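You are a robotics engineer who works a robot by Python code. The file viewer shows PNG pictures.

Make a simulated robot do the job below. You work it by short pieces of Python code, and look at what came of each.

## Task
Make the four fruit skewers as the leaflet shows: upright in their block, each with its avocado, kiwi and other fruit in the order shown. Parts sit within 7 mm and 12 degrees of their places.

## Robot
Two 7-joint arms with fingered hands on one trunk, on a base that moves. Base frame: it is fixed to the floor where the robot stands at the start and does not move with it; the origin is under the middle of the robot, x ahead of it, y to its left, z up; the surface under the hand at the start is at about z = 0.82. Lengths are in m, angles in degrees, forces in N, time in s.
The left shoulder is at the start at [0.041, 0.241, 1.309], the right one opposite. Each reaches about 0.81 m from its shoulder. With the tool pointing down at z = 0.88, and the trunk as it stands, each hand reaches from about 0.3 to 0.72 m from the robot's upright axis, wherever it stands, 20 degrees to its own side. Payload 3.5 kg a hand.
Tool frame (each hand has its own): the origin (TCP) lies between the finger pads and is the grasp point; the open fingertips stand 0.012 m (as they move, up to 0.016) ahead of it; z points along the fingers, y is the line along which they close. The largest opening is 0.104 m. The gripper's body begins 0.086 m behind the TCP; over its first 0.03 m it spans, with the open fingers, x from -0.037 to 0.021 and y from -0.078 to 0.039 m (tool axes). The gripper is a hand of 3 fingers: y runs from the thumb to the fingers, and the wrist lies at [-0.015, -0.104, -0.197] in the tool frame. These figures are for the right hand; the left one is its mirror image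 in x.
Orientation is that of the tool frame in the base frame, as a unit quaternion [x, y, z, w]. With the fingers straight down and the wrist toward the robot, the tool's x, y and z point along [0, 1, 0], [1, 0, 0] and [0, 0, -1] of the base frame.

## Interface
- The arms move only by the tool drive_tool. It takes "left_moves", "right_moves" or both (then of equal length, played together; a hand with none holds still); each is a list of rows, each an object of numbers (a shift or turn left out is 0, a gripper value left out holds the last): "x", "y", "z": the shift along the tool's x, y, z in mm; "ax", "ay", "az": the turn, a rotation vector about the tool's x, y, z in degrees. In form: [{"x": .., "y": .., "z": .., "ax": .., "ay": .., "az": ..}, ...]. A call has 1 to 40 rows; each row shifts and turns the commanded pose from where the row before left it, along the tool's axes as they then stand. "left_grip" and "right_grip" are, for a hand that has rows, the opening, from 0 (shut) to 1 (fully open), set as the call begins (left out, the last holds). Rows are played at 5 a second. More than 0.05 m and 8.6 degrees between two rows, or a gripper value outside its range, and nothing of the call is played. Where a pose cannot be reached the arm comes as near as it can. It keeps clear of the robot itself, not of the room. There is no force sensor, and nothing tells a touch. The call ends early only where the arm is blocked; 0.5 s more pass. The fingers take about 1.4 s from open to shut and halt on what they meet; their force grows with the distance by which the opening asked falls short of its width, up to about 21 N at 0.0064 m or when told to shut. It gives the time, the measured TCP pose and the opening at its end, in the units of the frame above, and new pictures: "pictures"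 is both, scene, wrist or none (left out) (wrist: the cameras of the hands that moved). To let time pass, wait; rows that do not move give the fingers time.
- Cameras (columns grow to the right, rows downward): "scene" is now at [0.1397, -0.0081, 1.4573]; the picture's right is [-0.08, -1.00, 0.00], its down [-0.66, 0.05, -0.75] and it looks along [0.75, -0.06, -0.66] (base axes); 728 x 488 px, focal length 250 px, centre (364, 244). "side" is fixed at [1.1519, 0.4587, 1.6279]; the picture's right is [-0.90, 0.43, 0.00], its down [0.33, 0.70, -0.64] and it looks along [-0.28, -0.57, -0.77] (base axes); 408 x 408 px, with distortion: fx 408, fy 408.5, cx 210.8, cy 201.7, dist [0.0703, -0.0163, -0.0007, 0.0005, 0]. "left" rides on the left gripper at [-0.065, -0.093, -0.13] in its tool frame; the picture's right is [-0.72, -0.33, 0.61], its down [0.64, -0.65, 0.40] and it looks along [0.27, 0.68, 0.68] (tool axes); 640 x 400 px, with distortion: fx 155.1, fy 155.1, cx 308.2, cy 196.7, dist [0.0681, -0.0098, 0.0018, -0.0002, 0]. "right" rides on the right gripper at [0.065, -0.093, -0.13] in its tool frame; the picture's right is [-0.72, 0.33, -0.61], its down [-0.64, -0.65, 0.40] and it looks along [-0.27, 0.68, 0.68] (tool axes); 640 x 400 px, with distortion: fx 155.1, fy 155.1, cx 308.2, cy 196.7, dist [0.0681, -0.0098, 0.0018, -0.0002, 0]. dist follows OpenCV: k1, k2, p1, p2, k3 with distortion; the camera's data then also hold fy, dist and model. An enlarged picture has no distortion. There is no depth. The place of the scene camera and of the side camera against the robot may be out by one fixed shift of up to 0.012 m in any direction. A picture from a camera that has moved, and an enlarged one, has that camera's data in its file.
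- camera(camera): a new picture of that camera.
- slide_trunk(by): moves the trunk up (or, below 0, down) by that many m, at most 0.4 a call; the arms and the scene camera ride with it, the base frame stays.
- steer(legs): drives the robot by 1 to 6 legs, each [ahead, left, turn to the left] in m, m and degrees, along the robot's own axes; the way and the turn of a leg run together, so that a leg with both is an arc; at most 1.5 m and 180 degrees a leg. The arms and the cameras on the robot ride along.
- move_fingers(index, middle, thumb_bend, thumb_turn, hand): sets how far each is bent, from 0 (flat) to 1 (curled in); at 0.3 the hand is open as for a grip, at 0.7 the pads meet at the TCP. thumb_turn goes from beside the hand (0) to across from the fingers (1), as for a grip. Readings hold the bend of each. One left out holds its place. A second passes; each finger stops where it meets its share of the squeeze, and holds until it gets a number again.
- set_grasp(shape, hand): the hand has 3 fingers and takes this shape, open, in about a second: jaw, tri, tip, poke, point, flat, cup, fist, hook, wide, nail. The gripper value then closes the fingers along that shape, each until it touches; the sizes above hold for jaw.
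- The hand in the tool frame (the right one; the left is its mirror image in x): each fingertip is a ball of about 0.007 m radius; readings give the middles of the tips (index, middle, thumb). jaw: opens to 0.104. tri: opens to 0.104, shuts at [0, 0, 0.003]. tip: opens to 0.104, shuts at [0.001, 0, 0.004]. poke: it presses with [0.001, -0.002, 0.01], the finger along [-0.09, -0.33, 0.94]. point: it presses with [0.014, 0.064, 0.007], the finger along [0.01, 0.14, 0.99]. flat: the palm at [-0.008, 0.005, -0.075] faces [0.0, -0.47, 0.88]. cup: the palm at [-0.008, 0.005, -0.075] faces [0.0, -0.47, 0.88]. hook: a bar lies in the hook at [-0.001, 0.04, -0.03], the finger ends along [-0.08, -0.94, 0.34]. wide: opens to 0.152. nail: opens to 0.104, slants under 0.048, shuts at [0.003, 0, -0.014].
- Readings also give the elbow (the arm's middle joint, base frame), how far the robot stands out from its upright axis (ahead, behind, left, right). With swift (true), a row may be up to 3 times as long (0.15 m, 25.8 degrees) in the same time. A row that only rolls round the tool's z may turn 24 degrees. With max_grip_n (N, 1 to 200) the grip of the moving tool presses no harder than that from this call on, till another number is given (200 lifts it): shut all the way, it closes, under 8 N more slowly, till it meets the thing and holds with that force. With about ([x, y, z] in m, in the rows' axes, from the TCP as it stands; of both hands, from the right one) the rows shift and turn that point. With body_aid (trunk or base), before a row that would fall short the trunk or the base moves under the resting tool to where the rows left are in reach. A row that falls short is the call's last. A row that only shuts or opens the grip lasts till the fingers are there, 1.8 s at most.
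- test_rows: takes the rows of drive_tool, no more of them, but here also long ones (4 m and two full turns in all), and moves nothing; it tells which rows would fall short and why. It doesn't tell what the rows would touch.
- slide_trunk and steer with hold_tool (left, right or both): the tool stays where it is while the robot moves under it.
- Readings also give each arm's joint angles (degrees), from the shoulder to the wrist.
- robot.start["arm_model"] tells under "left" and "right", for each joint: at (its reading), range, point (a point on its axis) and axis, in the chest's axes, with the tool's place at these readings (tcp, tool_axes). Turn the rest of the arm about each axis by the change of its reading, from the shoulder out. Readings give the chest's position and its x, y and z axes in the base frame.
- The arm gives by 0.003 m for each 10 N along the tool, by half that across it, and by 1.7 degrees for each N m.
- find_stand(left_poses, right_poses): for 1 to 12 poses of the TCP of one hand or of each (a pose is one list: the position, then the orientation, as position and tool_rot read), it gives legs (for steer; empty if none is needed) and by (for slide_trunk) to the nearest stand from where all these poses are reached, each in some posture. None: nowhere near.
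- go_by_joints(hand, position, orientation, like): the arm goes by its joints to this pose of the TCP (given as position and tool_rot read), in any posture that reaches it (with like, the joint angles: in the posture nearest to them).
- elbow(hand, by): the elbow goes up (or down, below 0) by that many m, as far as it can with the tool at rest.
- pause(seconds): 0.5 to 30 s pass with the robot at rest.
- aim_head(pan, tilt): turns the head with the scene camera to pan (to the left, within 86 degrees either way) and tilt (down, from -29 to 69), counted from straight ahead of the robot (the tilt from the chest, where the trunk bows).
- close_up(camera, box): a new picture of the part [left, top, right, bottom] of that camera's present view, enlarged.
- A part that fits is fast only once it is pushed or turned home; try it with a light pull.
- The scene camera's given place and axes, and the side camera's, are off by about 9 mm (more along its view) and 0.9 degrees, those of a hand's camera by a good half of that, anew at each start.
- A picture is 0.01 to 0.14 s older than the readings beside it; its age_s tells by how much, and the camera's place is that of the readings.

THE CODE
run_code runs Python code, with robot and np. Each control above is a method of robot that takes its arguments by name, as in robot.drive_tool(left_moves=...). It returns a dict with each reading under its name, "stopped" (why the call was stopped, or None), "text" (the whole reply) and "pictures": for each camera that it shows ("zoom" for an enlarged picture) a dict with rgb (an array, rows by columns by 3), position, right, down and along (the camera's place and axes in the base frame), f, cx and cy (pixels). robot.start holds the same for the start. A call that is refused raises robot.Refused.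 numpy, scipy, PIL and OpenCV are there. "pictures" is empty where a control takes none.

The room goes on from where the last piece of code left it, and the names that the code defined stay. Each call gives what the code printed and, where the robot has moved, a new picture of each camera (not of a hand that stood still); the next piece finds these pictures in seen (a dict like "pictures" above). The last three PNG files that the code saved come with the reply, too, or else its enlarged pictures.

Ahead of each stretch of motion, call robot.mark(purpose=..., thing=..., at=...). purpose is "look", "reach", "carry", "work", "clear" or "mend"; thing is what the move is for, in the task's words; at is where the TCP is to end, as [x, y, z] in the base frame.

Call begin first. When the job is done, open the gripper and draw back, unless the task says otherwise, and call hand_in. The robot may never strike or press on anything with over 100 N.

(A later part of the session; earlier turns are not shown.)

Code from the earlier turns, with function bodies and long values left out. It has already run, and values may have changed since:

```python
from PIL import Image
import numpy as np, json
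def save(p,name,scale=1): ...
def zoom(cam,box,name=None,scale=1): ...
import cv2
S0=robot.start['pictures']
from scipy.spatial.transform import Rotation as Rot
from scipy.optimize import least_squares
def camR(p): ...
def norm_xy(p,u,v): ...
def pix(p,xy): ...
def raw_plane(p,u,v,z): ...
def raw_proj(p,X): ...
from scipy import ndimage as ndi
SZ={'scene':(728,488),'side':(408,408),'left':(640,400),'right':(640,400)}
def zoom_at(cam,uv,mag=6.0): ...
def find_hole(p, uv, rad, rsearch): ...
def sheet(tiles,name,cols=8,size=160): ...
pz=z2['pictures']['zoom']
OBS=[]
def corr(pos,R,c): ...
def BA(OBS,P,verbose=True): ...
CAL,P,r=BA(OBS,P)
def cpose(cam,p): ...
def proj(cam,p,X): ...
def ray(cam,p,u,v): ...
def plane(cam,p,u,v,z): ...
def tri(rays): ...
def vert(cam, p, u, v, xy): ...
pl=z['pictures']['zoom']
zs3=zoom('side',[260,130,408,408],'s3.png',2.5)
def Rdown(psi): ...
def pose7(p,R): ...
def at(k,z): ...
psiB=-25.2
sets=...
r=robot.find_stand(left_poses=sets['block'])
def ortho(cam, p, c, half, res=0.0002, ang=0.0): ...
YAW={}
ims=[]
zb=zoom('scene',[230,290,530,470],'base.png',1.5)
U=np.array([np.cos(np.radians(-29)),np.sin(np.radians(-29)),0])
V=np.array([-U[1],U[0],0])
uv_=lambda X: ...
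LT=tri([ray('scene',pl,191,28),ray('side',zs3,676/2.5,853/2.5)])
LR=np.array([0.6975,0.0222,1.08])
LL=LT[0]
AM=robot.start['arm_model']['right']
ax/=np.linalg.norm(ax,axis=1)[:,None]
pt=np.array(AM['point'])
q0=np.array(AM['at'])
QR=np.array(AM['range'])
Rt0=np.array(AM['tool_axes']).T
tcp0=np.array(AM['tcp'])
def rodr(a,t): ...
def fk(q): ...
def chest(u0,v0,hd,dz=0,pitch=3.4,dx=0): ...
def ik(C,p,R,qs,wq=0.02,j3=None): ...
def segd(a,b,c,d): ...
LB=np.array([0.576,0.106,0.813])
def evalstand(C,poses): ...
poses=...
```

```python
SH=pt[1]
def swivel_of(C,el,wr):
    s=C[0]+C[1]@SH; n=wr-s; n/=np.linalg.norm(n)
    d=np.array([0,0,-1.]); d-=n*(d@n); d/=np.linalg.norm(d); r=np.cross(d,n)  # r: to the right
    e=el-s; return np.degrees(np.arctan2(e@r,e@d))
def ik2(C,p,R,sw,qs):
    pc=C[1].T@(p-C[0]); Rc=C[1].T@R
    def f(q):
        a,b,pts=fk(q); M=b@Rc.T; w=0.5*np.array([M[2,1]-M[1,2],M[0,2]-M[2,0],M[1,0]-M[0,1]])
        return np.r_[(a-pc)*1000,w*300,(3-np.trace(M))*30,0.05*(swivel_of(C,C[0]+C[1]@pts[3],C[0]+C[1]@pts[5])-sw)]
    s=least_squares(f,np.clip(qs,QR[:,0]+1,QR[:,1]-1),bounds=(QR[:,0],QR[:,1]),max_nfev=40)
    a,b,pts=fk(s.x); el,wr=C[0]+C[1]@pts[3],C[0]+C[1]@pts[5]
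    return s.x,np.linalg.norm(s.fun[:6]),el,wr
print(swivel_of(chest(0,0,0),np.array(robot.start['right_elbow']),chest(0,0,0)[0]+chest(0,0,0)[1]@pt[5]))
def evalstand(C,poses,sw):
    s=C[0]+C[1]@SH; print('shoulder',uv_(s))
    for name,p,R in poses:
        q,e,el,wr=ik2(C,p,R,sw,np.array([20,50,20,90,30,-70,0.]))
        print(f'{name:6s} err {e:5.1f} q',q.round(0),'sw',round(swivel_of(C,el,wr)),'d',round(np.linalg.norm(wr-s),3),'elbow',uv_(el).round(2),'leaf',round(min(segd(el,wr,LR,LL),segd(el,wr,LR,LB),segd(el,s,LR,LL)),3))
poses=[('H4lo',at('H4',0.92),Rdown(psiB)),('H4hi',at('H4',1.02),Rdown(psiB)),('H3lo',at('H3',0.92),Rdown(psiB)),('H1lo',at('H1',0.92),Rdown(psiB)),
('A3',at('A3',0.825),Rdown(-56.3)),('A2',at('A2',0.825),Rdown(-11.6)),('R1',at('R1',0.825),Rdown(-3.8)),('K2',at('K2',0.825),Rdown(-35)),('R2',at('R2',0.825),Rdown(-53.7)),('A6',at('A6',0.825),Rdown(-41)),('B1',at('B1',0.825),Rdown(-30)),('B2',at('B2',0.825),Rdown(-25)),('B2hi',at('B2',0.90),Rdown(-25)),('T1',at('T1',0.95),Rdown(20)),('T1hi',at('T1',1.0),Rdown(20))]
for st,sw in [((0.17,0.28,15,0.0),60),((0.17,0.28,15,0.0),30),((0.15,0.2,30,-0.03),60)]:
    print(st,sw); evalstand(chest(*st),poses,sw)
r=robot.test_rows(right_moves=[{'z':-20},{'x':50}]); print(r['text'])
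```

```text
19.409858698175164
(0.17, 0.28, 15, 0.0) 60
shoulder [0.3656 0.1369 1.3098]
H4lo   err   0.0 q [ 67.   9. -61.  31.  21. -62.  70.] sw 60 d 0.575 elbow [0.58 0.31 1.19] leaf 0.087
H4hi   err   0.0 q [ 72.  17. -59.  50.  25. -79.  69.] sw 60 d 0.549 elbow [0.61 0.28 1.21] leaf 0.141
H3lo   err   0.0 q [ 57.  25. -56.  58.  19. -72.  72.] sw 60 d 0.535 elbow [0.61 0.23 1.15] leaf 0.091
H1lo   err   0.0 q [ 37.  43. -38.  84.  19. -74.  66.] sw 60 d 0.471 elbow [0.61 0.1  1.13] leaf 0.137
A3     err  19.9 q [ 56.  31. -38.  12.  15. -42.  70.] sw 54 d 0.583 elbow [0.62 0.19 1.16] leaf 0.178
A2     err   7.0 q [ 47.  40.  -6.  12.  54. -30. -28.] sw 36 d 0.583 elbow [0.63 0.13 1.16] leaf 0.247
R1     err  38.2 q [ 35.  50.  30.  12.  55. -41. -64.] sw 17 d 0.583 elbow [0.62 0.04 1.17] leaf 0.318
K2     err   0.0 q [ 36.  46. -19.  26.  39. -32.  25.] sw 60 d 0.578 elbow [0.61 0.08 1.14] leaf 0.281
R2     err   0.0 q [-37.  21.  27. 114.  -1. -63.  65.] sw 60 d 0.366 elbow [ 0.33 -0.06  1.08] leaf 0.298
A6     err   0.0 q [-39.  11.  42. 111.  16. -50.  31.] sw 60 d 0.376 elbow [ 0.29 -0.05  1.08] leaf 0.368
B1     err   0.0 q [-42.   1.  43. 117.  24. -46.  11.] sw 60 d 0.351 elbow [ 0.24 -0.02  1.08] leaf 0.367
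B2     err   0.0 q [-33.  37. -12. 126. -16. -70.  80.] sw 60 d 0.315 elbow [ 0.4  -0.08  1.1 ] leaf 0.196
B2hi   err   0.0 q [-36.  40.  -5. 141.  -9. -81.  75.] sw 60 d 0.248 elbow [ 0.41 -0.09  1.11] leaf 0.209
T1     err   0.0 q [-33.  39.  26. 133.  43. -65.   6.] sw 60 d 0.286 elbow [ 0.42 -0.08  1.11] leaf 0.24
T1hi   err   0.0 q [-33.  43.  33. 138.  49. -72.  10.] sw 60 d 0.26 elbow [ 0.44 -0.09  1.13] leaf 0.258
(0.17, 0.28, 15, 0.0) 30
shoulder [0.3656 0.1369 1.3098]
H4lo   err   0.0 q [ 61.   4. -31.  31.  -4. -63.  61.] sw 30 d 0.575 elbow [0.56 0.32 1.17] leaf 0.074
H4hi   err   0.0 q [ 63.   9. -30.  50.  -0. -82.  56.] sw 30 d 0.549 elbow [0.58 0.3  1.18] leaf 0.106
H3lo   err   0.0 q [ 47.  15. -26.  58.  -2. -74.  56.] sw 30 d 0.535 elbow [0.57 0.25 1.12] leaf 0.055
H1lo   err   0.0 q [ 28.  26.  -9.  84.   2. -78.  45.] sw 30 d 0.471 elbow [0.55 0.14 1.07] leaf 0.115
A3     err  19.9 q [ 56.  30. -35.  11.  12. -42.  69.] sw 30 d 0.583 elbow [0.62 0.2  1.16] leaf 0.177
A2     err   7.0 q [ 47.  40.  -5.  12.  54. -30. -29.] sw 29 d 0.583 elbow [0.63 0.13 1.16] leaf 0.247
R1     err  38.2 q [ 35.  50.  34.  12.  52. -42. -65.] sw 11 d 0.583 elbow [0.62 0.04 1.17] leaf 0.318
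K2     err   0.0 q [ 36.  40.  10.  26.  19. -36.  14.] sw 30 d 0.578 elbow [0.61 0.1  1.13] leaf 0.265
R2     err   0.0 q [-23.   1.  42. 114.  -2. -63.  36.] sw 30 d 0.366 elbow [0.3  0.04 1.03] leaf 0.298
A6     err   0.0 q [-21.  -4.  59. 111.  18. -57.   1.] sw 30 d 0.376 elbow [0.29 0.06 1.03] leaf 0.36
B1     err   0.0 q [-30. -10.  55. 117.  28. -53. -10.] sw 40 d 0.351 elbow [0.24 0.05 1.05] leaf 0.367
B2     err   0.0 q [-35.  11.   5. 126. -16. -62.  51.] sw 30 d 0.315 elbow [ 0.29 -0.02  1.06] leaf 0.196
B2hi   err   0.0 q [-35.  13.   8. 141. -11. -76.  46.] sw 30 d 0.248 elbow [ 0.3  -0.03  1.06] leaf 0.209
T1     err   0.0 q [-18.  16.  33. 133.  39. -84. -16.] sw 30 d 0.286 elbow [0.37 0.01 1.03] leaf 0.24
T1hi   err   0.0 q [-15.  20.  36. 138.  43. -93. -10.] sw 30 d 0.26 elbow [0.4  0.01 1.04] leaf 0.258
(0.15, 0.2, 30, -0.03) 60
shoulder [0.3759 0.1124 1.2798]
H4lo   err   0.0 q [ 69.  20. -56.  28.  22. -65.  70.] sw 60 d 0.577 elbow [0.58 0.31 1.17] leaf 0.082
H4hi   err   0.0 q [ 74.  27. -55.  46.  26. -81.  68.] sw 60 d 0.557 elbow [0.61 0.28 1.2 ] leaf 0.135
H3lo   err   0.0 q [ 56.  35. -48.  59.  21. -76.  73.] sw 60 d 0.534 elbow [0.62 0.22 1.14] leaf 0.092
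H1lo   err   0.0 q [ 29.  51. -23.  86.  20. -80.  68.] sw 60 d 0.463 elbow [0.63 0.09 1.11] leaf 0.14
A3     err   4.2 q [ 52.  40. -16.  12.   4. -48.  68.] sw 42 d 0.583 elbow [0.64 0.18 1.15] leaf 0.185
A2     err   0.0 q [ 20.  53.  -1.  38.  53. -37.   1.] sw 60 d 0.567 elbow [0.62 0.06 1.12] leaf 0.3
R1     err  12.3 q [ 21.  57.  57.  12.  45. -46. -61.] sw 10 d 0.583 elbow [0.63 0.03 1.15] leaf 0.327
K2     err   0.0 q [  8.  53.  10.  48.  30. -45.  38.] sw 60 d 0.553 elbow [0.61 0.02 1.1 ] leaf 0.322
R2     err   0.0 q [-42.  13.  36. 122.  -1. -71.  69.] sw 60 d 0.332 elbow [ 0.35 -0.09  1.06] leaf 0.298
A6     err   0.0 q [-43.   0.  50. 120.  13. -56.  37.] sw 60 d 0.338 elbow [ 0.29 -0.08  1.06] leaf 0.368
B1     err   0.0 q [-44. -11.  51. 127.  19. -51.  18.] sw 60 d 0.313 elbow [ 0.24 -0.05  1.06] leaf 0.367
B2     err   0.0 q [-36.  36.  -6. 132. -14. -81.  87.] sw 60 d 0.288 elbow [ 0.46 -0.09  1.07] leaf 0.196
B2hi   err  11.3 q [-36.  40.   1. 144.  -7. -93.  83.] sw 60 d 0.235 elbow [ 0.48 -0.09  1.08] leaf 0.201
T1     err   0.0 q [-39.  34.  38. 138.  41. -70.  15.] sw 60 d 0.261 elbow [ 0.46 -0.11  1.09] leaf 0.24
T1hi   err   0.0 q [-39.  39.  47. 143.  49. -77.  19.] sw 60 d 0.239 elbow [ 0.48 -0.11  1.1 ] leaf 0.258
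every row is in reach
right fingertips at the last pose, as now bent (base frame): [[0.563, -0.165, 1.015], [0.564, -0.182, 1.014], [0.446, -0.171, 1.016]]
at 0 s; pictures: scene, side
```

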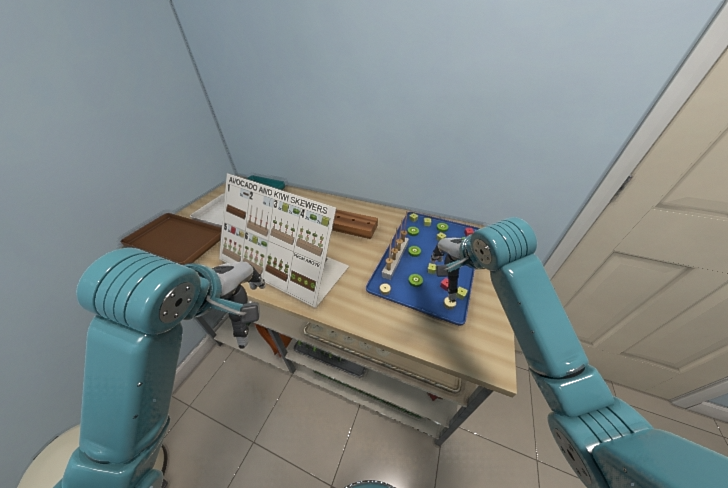

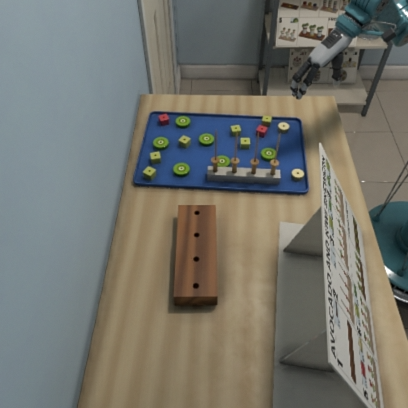

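```python
def W(u,v,z): return u*U+v*V+np.array([0,0,z])
poses=[('hold',W(0.68,0.12,1.03),Rdown(12)),('H4lo',at('H4',0.92),Rdown(psiB)),('H4s',at('H4',0.94),Rdown(0)),('H4hi',at('H4',1.02),Rdown(psiB)),('H3lo',at('H3',0.92),Rdown(psiB)),('H2lo',at('H2',0.92),Rdown(psiB)),('H1lo',at('H1',0.92),Rdown(psiB)),
('K4',at('K4',0.825),Rdown(-29)),('A1',at('A1',0.825),Rdown(-58)),('R2',at('R2',0.825),Rdown(-53.7)),('A6',at('A6',0.825),Rdown(-41)),('B1',at('B1',0.825),Rdown(-30)),('B2',at('B2',0.825),Rdown(0)),('B2hi',at('B2',0.88),Rdown(0)),('T1',at('T1',0.945),Rdown(12)),('T1hi',at('T1',1.0),Rdown(12)),('T4',at('T4',0.945),Rdown(12))]
for st,sw in [((0.16,0.33,18,0.0),30),((0.16,0.33,18,0.0),65)]:
    print(st,sw); evalstand(chest(*st),poses,sw)
ST={'last':robot.start,'Rc':Rdown(0)}
def meas(r=None):
    r=r or ST['last']; return np.array(r['right_position'],float),Rot.from_quat(r['right_tool_rot']).as_matrix()
def heading(R): return np.degrees(np.arctan2(R[1,1],R[0,1]))
def plan(wps,vmax=40,blend=0.05,acc=14,vend=None):
    # wps: list of (pos, R) ; corners blended ; speeds in mm per row
    p0,_=meas(); Ps=[p0]+[np.array(w[0],float) for w in wps]; Rs=[ST['Rc']]+[w[1] for w in wps]
    def rl(a,b,t): return a@Rot.from_rotvec(Rot.from_matrix(a.T@b).as_rotvec()*t).as_matrix()
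    pts=[Ps[0]]; par=[0.]
    for i in range(1,len(Ps)):
        if i==len(Ps)-1:
            a,pa=pts[-1],par[-1]
            for t in np.linspace(0,1,60)[1:]: pts.append(a+(Ps[i]-a)*t); par.append(pa+(i-pa)*t)
        else:
            l1=np.linalg.norm(Ps[i]-Ps[i-1]); l2=np.linalg.norm(Ps[i+1]-Ps[i]); b=wps[i-1][2] if len(wps[i-1])>2 else blend
            f1=min(b/max(l1,1e-9),0.5); f2=min(b/max(l2,1e-9),0.5)
            A=Ps[i]+(Ps[i-1]-Ps[i])*f1; B=Ps[i]+(Ps[i+1]-Ps[i])*f2; a,pa=pts[-1],par[-1]
            for t in np.linspace(0,1,40)[1:]: pts.append(a+(A-a)*t); par.append(pa+(i-f1-pa)*t)
            for t in np.linspace(0,1,30)[1:]:
                pts.append((1-t)**2*A+2*t*(1-t)*Ps[i]+t*t*B); par.append((1-t)**2*(i-f1)+2*t*(1-t)*i+t*t*(i+f2))
    pts=np.array(pts); par=np.array(par)
    def Rat(s):
        i=min(int(s),len(Rs)-2); return rl(Rs[i],Rs[i+1],s-i)
    ang=np.array([np.degrees(Rot.from_matrix(Rs[i].T@Rs[i+1]).magnitude()) for i in range(len(Rs)-1)])
    dang=np.diff(np.interp(par,np.arange(len(Rs)),np.r_[0,np.cumsum(ang)]))
    ds=np.maximum(np.linalg.norm(np.diff(pts,axis=0),axis=1)*1000,dang*vmax/7.0)+1e-9
    s=np.r_[0,np.cumsum(ds)]; L=s[-1]
    v=np.minimum(vmax,np.minimum(np.sqrt(2*acc*(s[:-1]+ds/2)),np.sqrt(2*(vend or acc)*(L-s[:-1]-ds/2))))
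    T=np.r_[0,np.cumsum(ds/v)]; n=max(1,int(np.ceil(T[-1]-0.15)))
    tt=np.linspace(0,T[-1],n+1); pp=np.stack([np.interp(tt,T,pts[:,k]) for k in range(3)],1); rr=[Rat(x) for x in np.interp(tt,T,par)]
    rows=[]
    for i in range(n):
        d=rr[i].T@(pp[i+1]-pp[i])*1000; w=np.degrees(Rot.from_matrix(rr[i].T@rr[i+1]).as_rotvec())
        rows.append(dict(zip(['x','y','z','ax','ay','az'],[round(float(x),3) for x in np.r_[d,w]])))
    return rows,rr[-1],pp,rr
def arm_state(r):
    C=(np.array(r['chest position']),np.array(r['chest axes']).T); q=np.array(r['right_joint angles'])
    a,b,pts=fk(q); el,wr=C[0]+C[1]@pts[3],C[0]+C[1]@pts[5]
    return C,q,el,wr
def report(r):
    ST['last']=r; p,R=meas(r); C,q,el,wr=arm_state(r)
    print('t',r['clock'],'stopped',r['stopped'],'p',p,'hd %.1f'%heading(R),'rot err',np.degrees(Rot.from_matrix(R@ST['Rc'].T).as_rotvec()).round(2),'w',r['right_width'])
    print('   q',q,'sw %.0f'%swivel_of(C,el,wr),'leaf %.3f'%min(segd(el,wr,LR,LL),segd(el,wr,LR,LB)),'tips',r['right_fingertips'],'chest z',r['chest position'][2])
def go(wps,grip=None,vmax=40,blend=0.05,acc=14,vend=None,test=True,**kw):
    rows,Rn,pp,rr=plan(wps,vmax,blend,acc,vend)
    if test:
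        t=robot.test_rows(right_moves=rows)
        if 'every row is in reach' not in t['text']: print(t['text']); raise RuntimeError('not in reach')
    if grip is not None: kw['right_grip']=float(grip)
    r=robot.drive_tool(right_moves=rows,**kw); ST['Rc']=Rn; report(r)
    if r['stopped']: print(r['text']); raise RuntimeError('stopped')
    return r
def mark(purpose,thing,p): robot.mark(purpose=purpose,thing=thing,at=[round(float(x),4) for x in p])
rows,_,pp,_=plan([(W(0.68,0.12,1.03),Rdown(12))]); print(rows); print(robot.test_rows(right_moves=rows)['text'])
```

```text
(0.16, 0.33, 18, 0.0) 30
shoulder [0.3628 0.1973 1.3098]
hold   err   0.0 q [ -20.   21.   72.  128.   61. -100.  -25.] sw 30 d 0.305 elbow [0.39 0.03 1.06] leaf 0.338
H4lo   err   0.0 q [ 47.  16. -24.  58.  -2. -74.  57.] sw 30 d 0.536 elbow [0.57 0.31 1.12] leaf 0.037
H4s    err   0.0 q [ 44.  21. -19.  66.  12. -67.  27.] sw 30 d 0.518 elbow [0.58 0.28 1.11] leaf 0.049
H4hi   err   0.0 q [ 52.  19. -23.  70.   1. -89.  52.] sw 30 d 0.509 elbow [0.59 0.31 1.14] leaf 0.073
H3lo   err   0.0 q [ 37.  22. -16.  73.  -1. -77.  52.] sw 30 d 0.501 elbow [0.56 0.25 1.09] leaf 0.04
H2lo   err   0.0 q [ 27.  27.  -7.  83.   2. -78.  46.] sw 30 d 0.472 elbow [0.55 0.21 1.07] leaf 0.069
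H1lo   err   0.0 q [ 18.  29.   4.  90.   5. -78.  39.] sw 30 d 0.45 elbow [0.53 0.16 1.06] leaf 0.105
K4     err   0.0 q [ 11.  31.  24.  65.  14. -51.  19.] sw 30 d 0.52 elbow [0.53 0.13 1.06] leaf 0.213
A1     err   0.0 q [  9.  34.  31.  60.   0. -56.  44.] sw 30 d 0.531 elbow [0.53 0.11 1.07] leaf 0.243
R2     err   0.0 q [-21.  -1.  57. 109.   7. -59.  21.] sw 31 d 0.385 elbow [0.3  0.1  1.03] leaf 0.293
A6     err   0.0 q [-23.  -0.  68. 104.  29. -56.  -7.] sw 36 d 0.404 elbow [0.3  0.09 1.03] leaf 0.346
B1     err   0.0 q [-24.  -9.  72. 110.  38. -58. -26.] sw 37 d 0.38 elbow [0.26 0.12 1.04] leaf 0.348
B2     err   0.1 q [-31. -12.  42. 123.  31. -56. -29.] sw 31 d 0.326 elbow [0.23 0.12 1.05] leaf 0.23
B2hi   err   0.0 q [-31. -12.  45. 134.  31. -67. -24.] sw 30 d 0.279 elbow [0.23 0.12 1.05] leaf 0.236
T1     err   0.0 q [-22.   9.  48. 132.  42. -84. -21.] sw 30 d 0.288 elbow [0.34 0.07 1.03] leaf 0.23
T1hi   err   0.0 q [-20.  15.  52. 139.  46. -93. -14.] sw 30 d 0.259 elbow [0.37 0.06 1.04] leaf 0.251
T4     err   0.0 q [ -4.  30.  42. 100.  45. -79. -23.] sw 30 d 0.417 elbow [0.48 0.07 1.06] leaf 0.251
(0.16, 0.33, 18, 0.0) 65
shoulder [0.3628 0.1973 1.3098]
hold   err   0.0 q [-52.  31.  68. 128.  73. -70. -13.] sw 65 d 0.305 elbow [ 0.36 -0.07  1.16] leaf 0.35
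H4lo   err   0.0 q [ 59.  28. -60.  58.  23. -71.  75.] sw 65 d 0.536 elbow [0.61 0.29 1.16] leaf 0.084
H4s    err   0.0 q [ 54.  35. -52.  66.  31. -61.  46.] sw 62 d 0.518 elbow [0.62 0.25 1.16] leaf 0.101
H4hi   err   0.0 q [ 66.  34. -59.  70.  28. -84.  72.] sw 65 d 0.509 elbow [0.64 0.28 1.2 ] leaf 0.14
H3lo   err   0.0 q [ 50.  39. -52.  73.  22. -73.  73.] sw 65 d 0.501 elbow [0.62 0.22 1.15] leaf 0.093
H2lo   err   0.0 q [ 38.  47. -41.  83.  21. -73.  70.] sw 65 d 0.472 elbow [0.61 0.16 1.14] leaf 0.111
H1lo   err   0.0 q [ 24.  52. -26.  90.  22. -72.  65.] sw 65 d 0.45 elbow [0.59 0.11 1.14] leaf 0.135
K4     err   0.0 q [  7.  49.  -3.  65.  26. -44.  43.] sw 65 d 0.52 elbow [0.56 0.07 1.11] leaf 0.241
A1     err   0.0 q [  3.  50.   5.  60.  18. -53.  66.] sw 65 d 0.531 elbow [0.55 0.06 1.12] leaf 0.275
R2     err   0.0 q [-41.  17.  39. 109.   8. -56.  55.] sw 65 d 0.385 elbow [ 0.32 -0.01  1.09] leaf 0.298
A6     err   0.0 q [-42.  11.  51. 104.  28. -45.  20.] sw 65 d 0.404 elbow [0.29 0.   1.09] leaf 0.367
B1     err   0.0 q [-44.   1.  53. 110.  38. -43.  -2.] sw 65 d 0.38 elbow [0.24 0.03 1.09] leaf 0.367
B2     err   0.0 q [-46.  12.  24. 123.  21. -42.   8.] sw 65 d 0.326 elbow [ 0.28 -0.    1.1 ] leaf 0.23
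B2hi   err   0.0 q [-49.  13.  29. 134.  24. -51.  10.] sw 65 d 0.279 elbow [ 0.27 -0.02  1.11] leaf 0.236
T1     err   0.0 q [-44.  31.  39. 132.  46. -60.   4.] sw 65 d 0.287 elbow [ 0.37 -0.04  1.13] leaf 0.23
T1hi   err   0.0 q [-46.  35.  48. 139.  52. -68.   8.] sw 65 d 0.259 elbow [ 0.39 -0.05  1.14] leaf 0.251
T4     err   0.0 q [-24.  51.  31. 100.  59. -57.  -5.] sw 65 d 0.417 elbow [ 0.5  -0.01  1.14] leaf 0.271
[{'x': -0.195, 'y': 7.936, 'z': -1.78, 'ax': 0.0, 'ay': 0.0, 'az': -0.647}, {'x': -0.668, 'y': 18.618, 'z': -4.178, 'ax': 0.0, 'ay': 0.0, 'az': -1.519}, {'x': -1.843, 'y': 29.498, 'z': -6.628, 'ax': 0.0, 'ay': 0.0, 'az': -2.41}, {'x': -3.64, 'y': 34.725, 'z': -7.83, 'ax': 0.0, 'ay': 0.0, 'az': -2.847}, {'x': -4.538, 'y': 29.205, 'z': -6.628, 'ax': 0.0, 'ay': 0.0, 'az': -2.41}, {'x': -3.632, 'y': 18.273, 'z': -4.178, 'ax': 0.0, 'ay': 0.0, 'az': -1.519}, {'x': -1.753, 'y': 7.742, 'z': -1.78, 'ax': 0.0, 'ay': 0.0, 'az': -0.647}]
every row is in reach
right fingertips at the last pose, as now bent (base frame): [[0.708, -0.207, 1.028], [0.712, -0.223, 1.027], [0.595, -0.237, 1.029]]
at 0 s; pictures: scene, side
```

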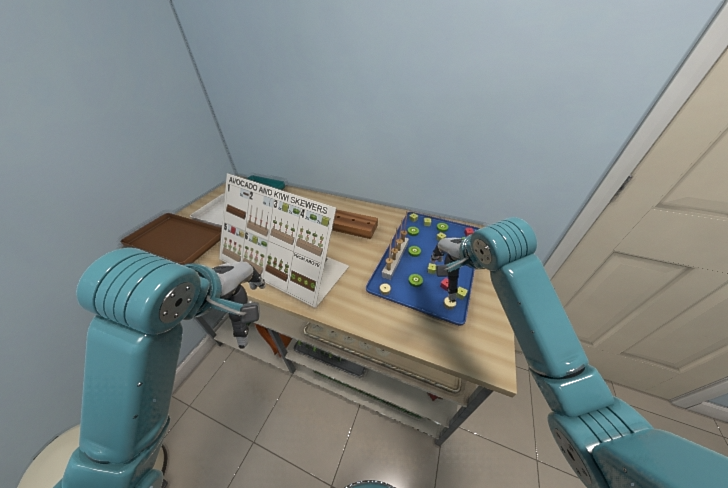

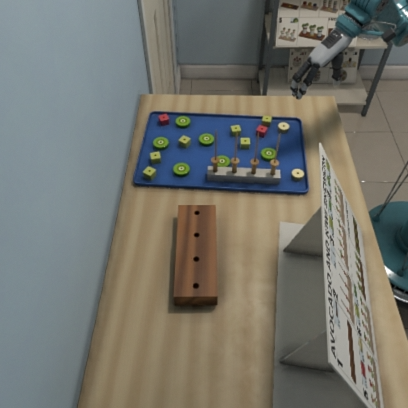

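```python
hold=W(0.70,0.14,1.03)
mark('reach','skewer',hold)
r=robot.set_grasp(shape='tip',hand='right'); report(r); print(r['right_bend'])
r=go([(hold,Rdown(12))],grip=0.25); print(r['right_bend'])
p=zoom('right',[230,140,400,300],'r1.png',2)
```

```text
t 0.9 stopped None p [ 0.5058 -0.2211  0.9971] hd -0.0 rot err [ 0.08 -0.08  0.  ] w 0.1029
   q [ 25.1  14.8 -12.6 110.8  10.5 -92.3  16.7] sw 19 leaf 0.411 tips [[0.0017, 0.0583, 0.0021], [-0.0099, -0.0027, -0.043], [-0.0003, -0.0594, 0.0021]] chest z 1.3111
[0.31, 0.9, 0.3, 0.97]
t 2.8 stopped None p [ 0.6808 -0.2186  1.0323] hd 11.9 rot err [-0.09  0.07 -0.07] w 0.0227
   q [ 61.3   9.9 -18.5  52.1  24.  -70.   -3.6] sw 21 leaf 0.335 tips [[0.0007, 0.0164, 0.004], [-0.0099, -0.0049, -0.0478], [0.0011, -0.0179, 0.003]] chest z 1.3111
[0.63, 0.94, 0.61, 1.0]
at 3 s; pictures: scene, right, side, r1.png
```

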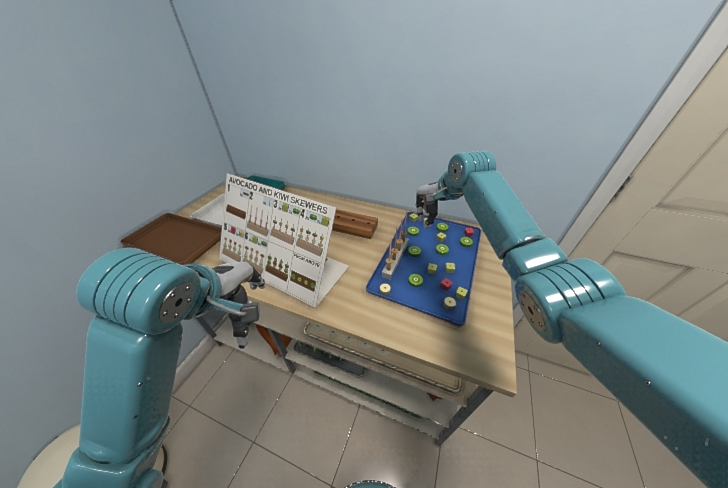

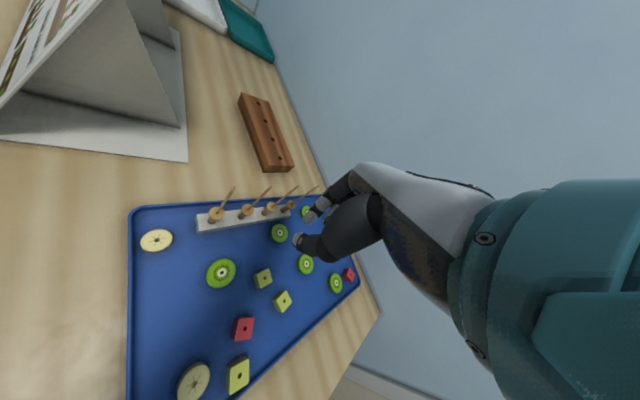

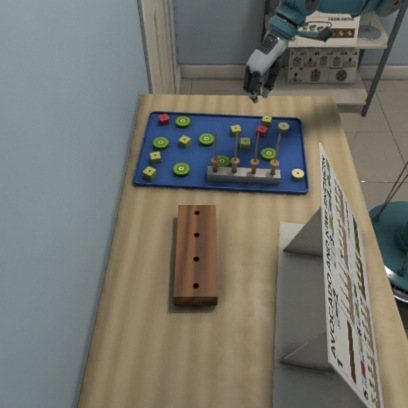

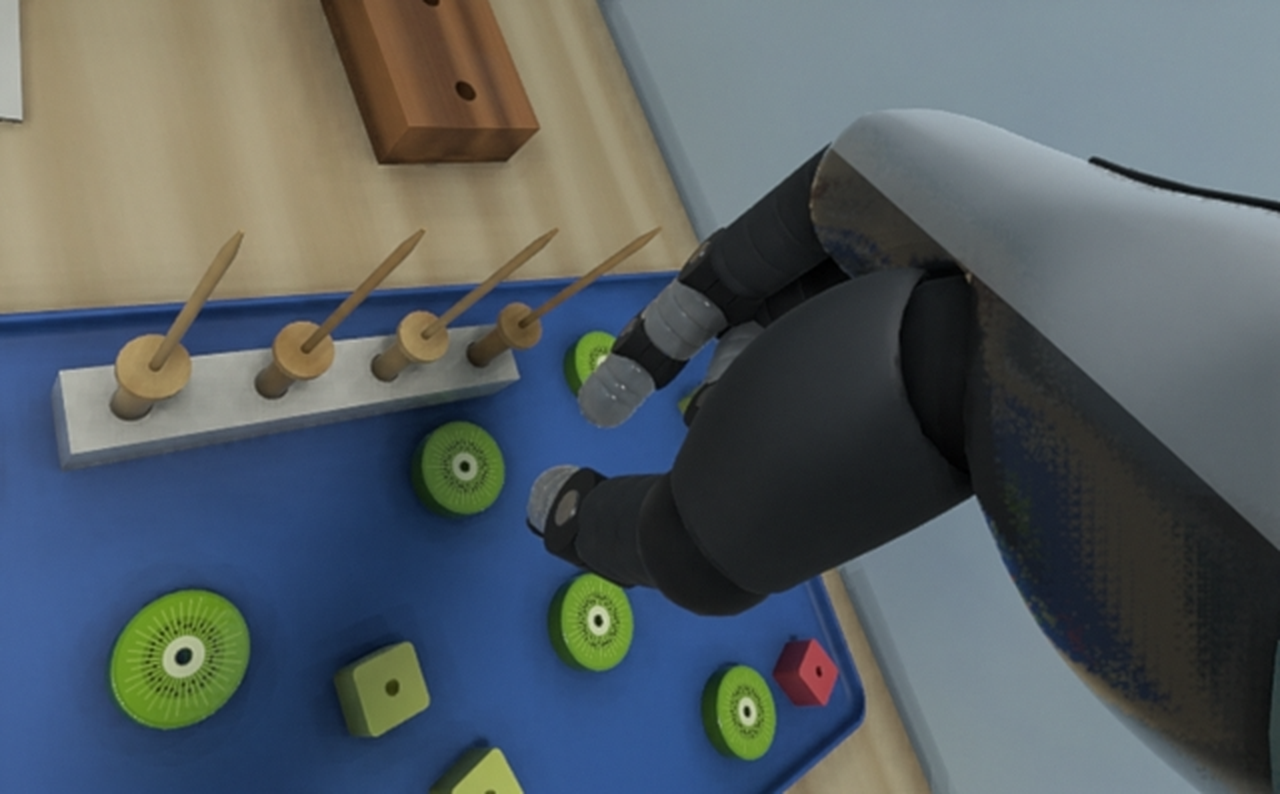

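```python
GONE=set()
def view(cam):
    return robot.camera(camera=cam)['pictures'][cam]
def sight(cam,keys=None,tol=0.004,tiles=None,base=None):
    base=base or view(cam); out=[]; W_,H_=SZ[cam]
    for k in (keys or [k for k in P if k[0] in 'KARBH' and k not in GONE]):
        pos,R=cpose(cam,base); c=R.T@(P[k]-pos)
        if c[2]<0.03 or np.hypot(*c[:2])/c[2]>2.0: continue
        uv=proj(cam,base,P[k])
        if not(6<uv[0]<W_-6 and 6<uv[1]<H_-6): continue
        p=zoom_at(cam,uv); u=proj(cam,p,P[k]); rad=p['f']*(0.0058 if k[0]=='H' else 0.0027)/c[2]
        r=find_hole(p,u,rad,max(rad*0.8,p['f']*tol/c[2]))
        if r is None: continue
        # expected area of the hole's picture
        rr=0.0065 if k[0]=='H' else 0.003
        poly=np.array([proj(cam,p,P[k]+rr*np.array([np.cos(a),np.sin(a),0])) for a in np.linspace(0,2*np.pi,24,endpoint=False)])
        ratio=r[2]/cv2.contourArea(poly.astype(np.float32))
        ok=r[1]>0.22 and 0.72<ratio<1.25
        if tiles is not None: tiles.append((cam[0]+k+(' %.2f'%ratio)+('' if ok else ' X'),p,r[0],max(24,rad*3)))
        if ok: out.append(dict(cam=cam,key=k,xy=norm_xy(p,*r[0]),pos=np.array(base['position']),R=camR(base)))
    return out
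tiles=[]
o1=sight('right',tiles=tiles); o2=sight('scene',tiles=tiles)
sheet(tiles,'t.png',cols=10,size=130)
for o in o1+o2:
    pos,R=corr(o['pos'],o['R'],CAL[o['cam']]); c=R.T@(P[o['key']]-pos); print(o['cam'],o['key'],((o['xy']-c[:2]/c[2])*c[2]*1000).round(2),end='; ')
pm,Rm=meas()
a=zoom_at('side',proj('side',S0['side'],pm+[0,0,0.02])); save(a,'s1.png',2.2)
a=zoom_at('scene',proj('scene',S0['scene'],pm+[0,0,0.02])); save(a,'c1.png',1.6)
```

```text
right A4 [-1.08  0.47]; right A5 [-1.1   0.34]; right A6 [-1.31  0.53]; right B2 [-1.34  0.56]; right H1 [-1.11  0.12]; right H2 [-1.13  0.22]; right H3 [-1.11  0.26]; right H4 [-1.04  0.36]; right K1 [-0.65  0.57]; right K3 [-0.92  0.37]; right K5 [-1.02  0.19]; right K6 [-1.21  0.29]; right R1 [-0.7  0.4]; right R2 [-1.25  0.39]; scene A1 [ 0.02 -0.02]; scene A3 [0.04 0.03]; scene A4 [-0.01 -0.02]; scene A5 [ 0.04 -0.08]; scene A6 [-0.03 -0.08]; scene B1 [-0.05 -0.14]; scene B2 [0.09 0.  ]; scene H1 [ 0.   -0.01]; scene H2 [0.08 0.  ]; scene H3 [0.06 0.02]; scene K1 [ 0.19 -0.02]; scene K2 [-0.02  0.08]; scene K3 [0.06 0.03]; scene K4 [ 0.03 -0.01]; scene K5 [ 0.   -0.04]; scene K6 [ 0.02 -0.02]; scene R1 [-0.03 -0.06]; scene R2 [ 0.02 -0.03];
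at 3 s; pictures: t.png, s1.png, c1.png
```

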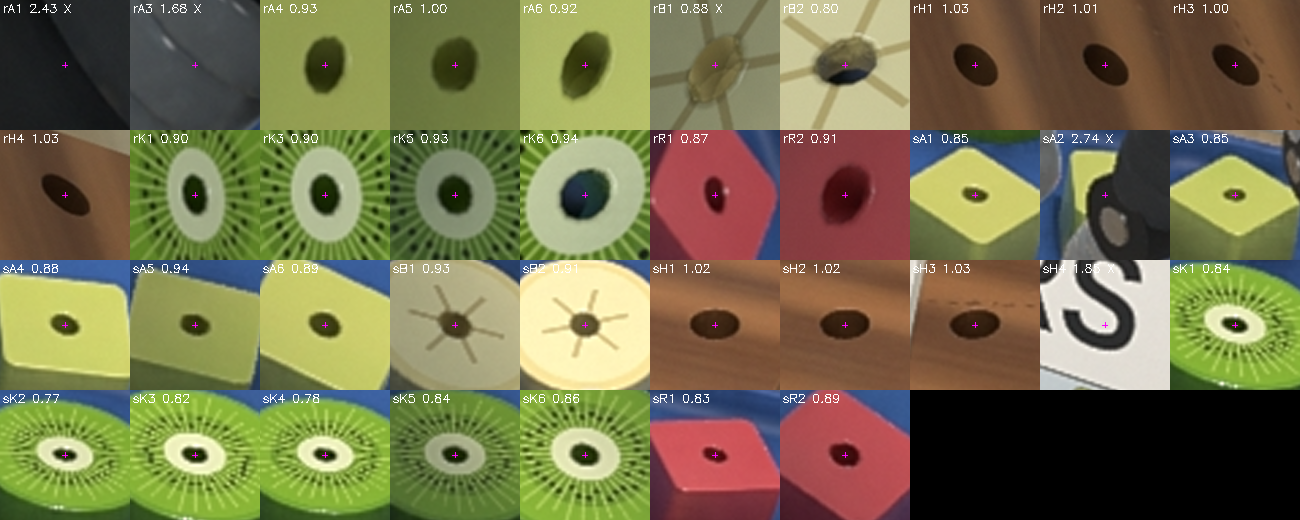

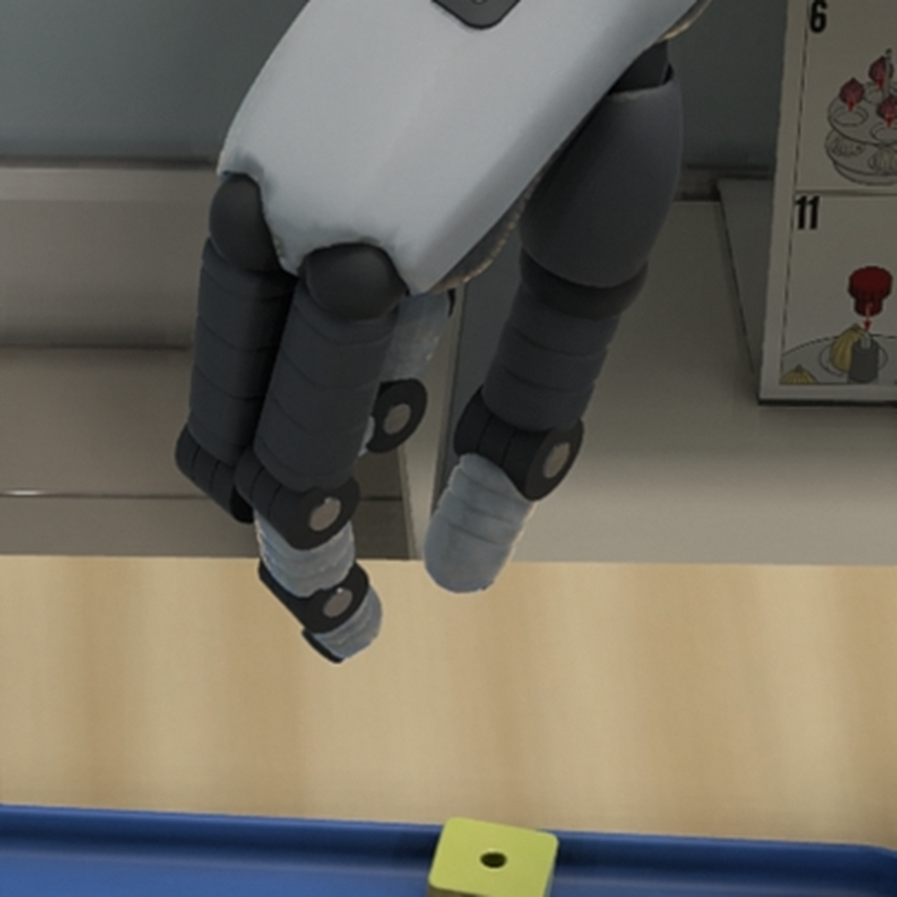

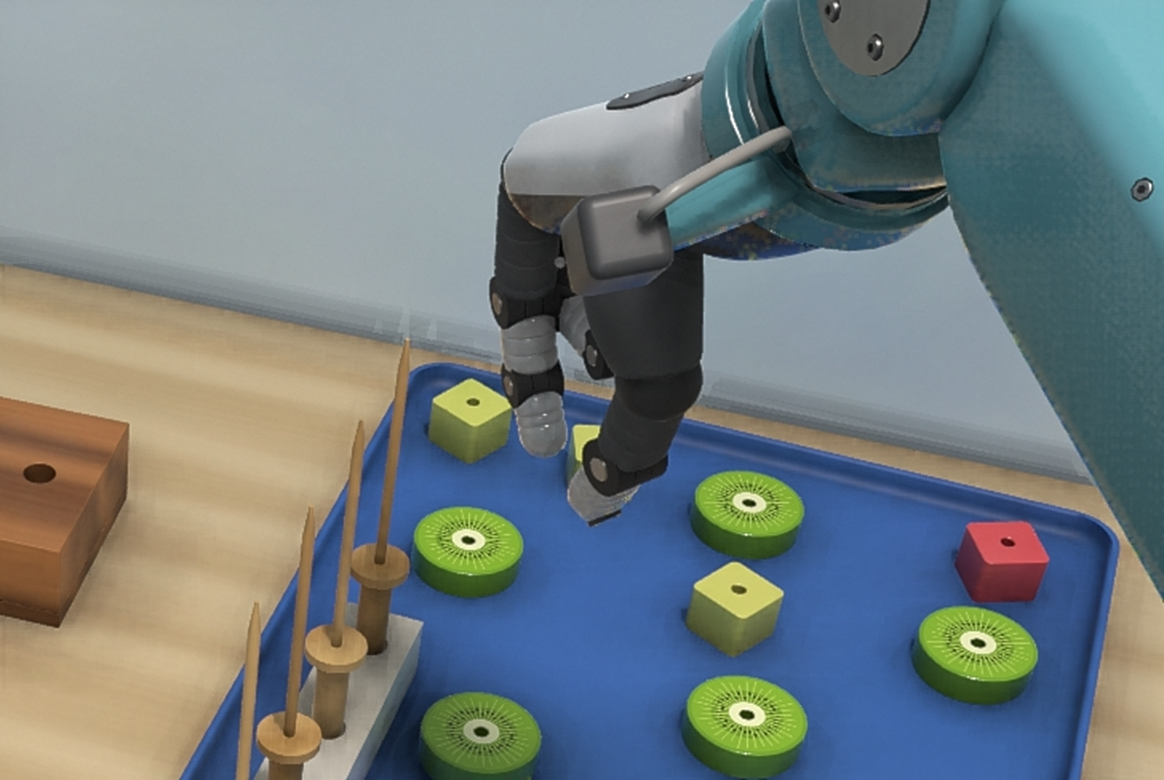

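```python
SHOT=[0]
for o in OBS: o['shot']=o['cam']+'0'
def add(obs,new=True):
    if new: SHOT[0]+=1
    for o in obs: o['shot']=o['cam']+str(SHOT[0]); OBS.append(o)
add([o for o in o1 if o['key']!='B2'])
for o in o2: o['shot']='scene0'; OBS.append(o)
def leg_to(r,tx,ty,th):
    x,y,h=r['robot x, y, heading']; d=np.radians(th-h); a=-np.radians(h)-d/2
    v=np.array([[np.cos(a),-np.sin(a)],[np.sin(a),np.cos(a)]])@np.array([tx-x,ty-y])/np.sinc(d/2/np.pi)
    return [round(float(v[0]),3),round(float(v[1]),3),round(float(th-h),1)]
b=W(0.155,0.33,0); leg=leg_to(ST['last'],b[0],b[1],18); print(b,leg)
mark('reach','skewer',hold)
r=robot.steer(legs=[leg],hold_tool='right'); report(r); print(r['text'])
```

```text
[0.2956 0.2135 0.    ] [0.327, 0.167, 18.0]
t 10.8 stopped None p [ 0.6774 -0.2157  1.0311] hd 12.3 rot err [0.16 0.02 0.34] w 0.0239
   q [-25.4  27.5  65.4 125.3  62.2 -91.1 -18.4] sw 39 leaf 0.331 tips [[-0.0005, 0.0192, 0.0039], [-0.0091, -0.0036, -0.0474], [0.0002, -0.0212, 0.0027]] chest z 1.3097
clock: 10.8
left_position: [0.6277, 0.5137, 1.0635]
left_tool_rot: [0.588, 0.809, 0.0, 0.0]
left_width: 0.1037
left_shape: jaw
left_bend: [0.3, 0.3, 0.3, 0.97]
left_fingertips: [[-0.0061, 0.0582, 0.0025], [0.0107, 0.0595, 0.0034], [-0.0001, -0.0583, 0.0016]]
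left_joint angles: [23.6, 13.0, -18.3, 135.5, 7.2, -115.2, 24.4]
left_elbow: [0.3609, 0.5526, 1.0413]
right_position: [0.6774, -0.2157, 1.0311]
right_tool_rot: [0.627, 0.779, 0.001, -0.001]
right_width: 0.0239
right_shape: tip
right_bend: [0.6, 0.93, 0.61, 1.0]
right_fingertips: [[-0.0005, 0.0192, 0.0039], [-0.0091, -0.0036, -0.0474], [0.0002, -0.0212, 0.0027]]
right_joint angles: [-25.4, 27.5, 65.4, 125.3, 62.2, -91.1, -18.4]
right_elbow: [0.3523, -0.189, 1.0791]
trunk travel left (down, up): [-0.405, 0.349]
robot x, y, heading: [0.291, 0.2171, 18.0]
stands out: [0.487, 0.24, 0.361, 0.587]
chest position: [0.314, 0.2231, 1.3097]
chest axes: [[0.9487, 0.3106, -0.0593], [-0.3111, 0.9504, 0.0001], [0.0564, 0.0183, 0.9982]]
head pan, tilt: [-4.6, 41.5]
at 11 s; pictures: scene, left, side
```

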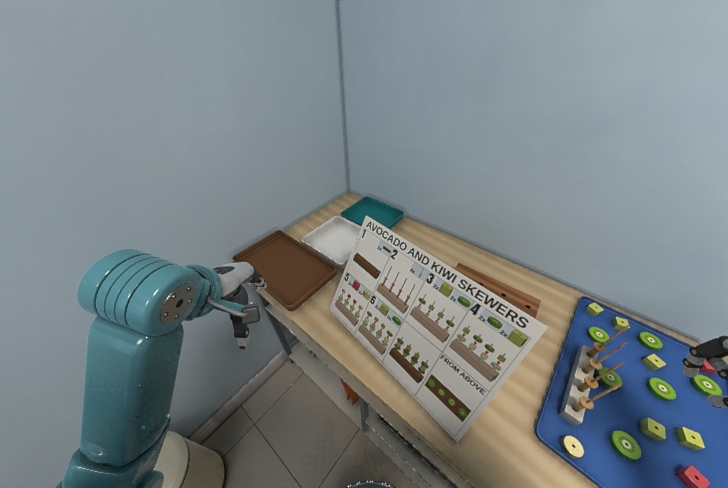

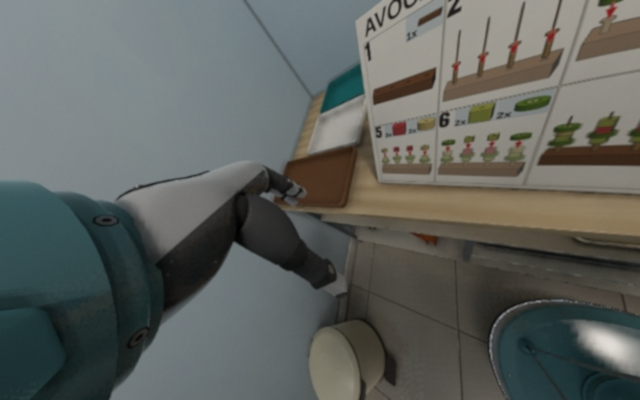

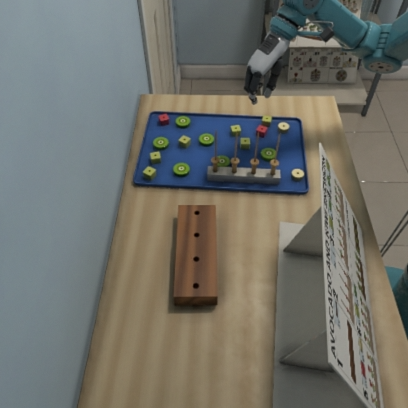

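```python
add(sight('right'))
pre=at('T4',1.008)
mark('reach','skewer',pre)
r=robot.aim_head(pan=-55,tilt=47); ST['last']=r
r=robot.elbow(hand='right',by=0.08); report(r)
r=go([(at('T4',1.025)+[-0.01,0,0],Rdown(12)),(pre,Rdown(12))],blend=0.03)
```

```text
code5:24: RuntimeWarning: divide by zero encountered in divide
  w=np.clip((hi-g)/(hi-lo)*2-0.5,0,1)*md; w[ndi.binary_erosion(mm)]=1
code5:24: RuntimeWarning: invalid value encountered in divide
  w=np.clip((hi-g)/(hi-lo)*2-0.5,0,1)*md; w[ndi.binary_erosion(mm)]=1
t 13.5 stopped None p [ 0.6772 -0.2154  1.0312] hd 12.3 rot err [0.32 0.03 0.25] w 0.0239
   q [-49.2  37.1  64.8 125.4  71.1 -69.3  -8.7] sw 65 leaf 0.334 tips [[-0.0005, 0.0192, 0.0039], [-0.0091, -0.0036, -0.0474], [0.0002, -0.0212, 0.0027]] chest z 1.3096
t 15.3 stopped None p [ 0.8102 -0.2042  1.0065] hd 12.3 rot err [ 0.25 -0.06  0.34] w 0.0239
   q [-33.2  60.9  40.2 103.8  67.5 -58.1   0.3] sw 72 leaf 0.292 tips [[-0.0005, 0.0192, 0.0039], [-0.0091, -0.0036, -0.0474], [0.0002, -0.0212, 0.0027]] chest z 1.3093
at 15 s; pictures: scene, right, side, 181_zoom.png, 182_zoom.png, 183_zoom.png
```

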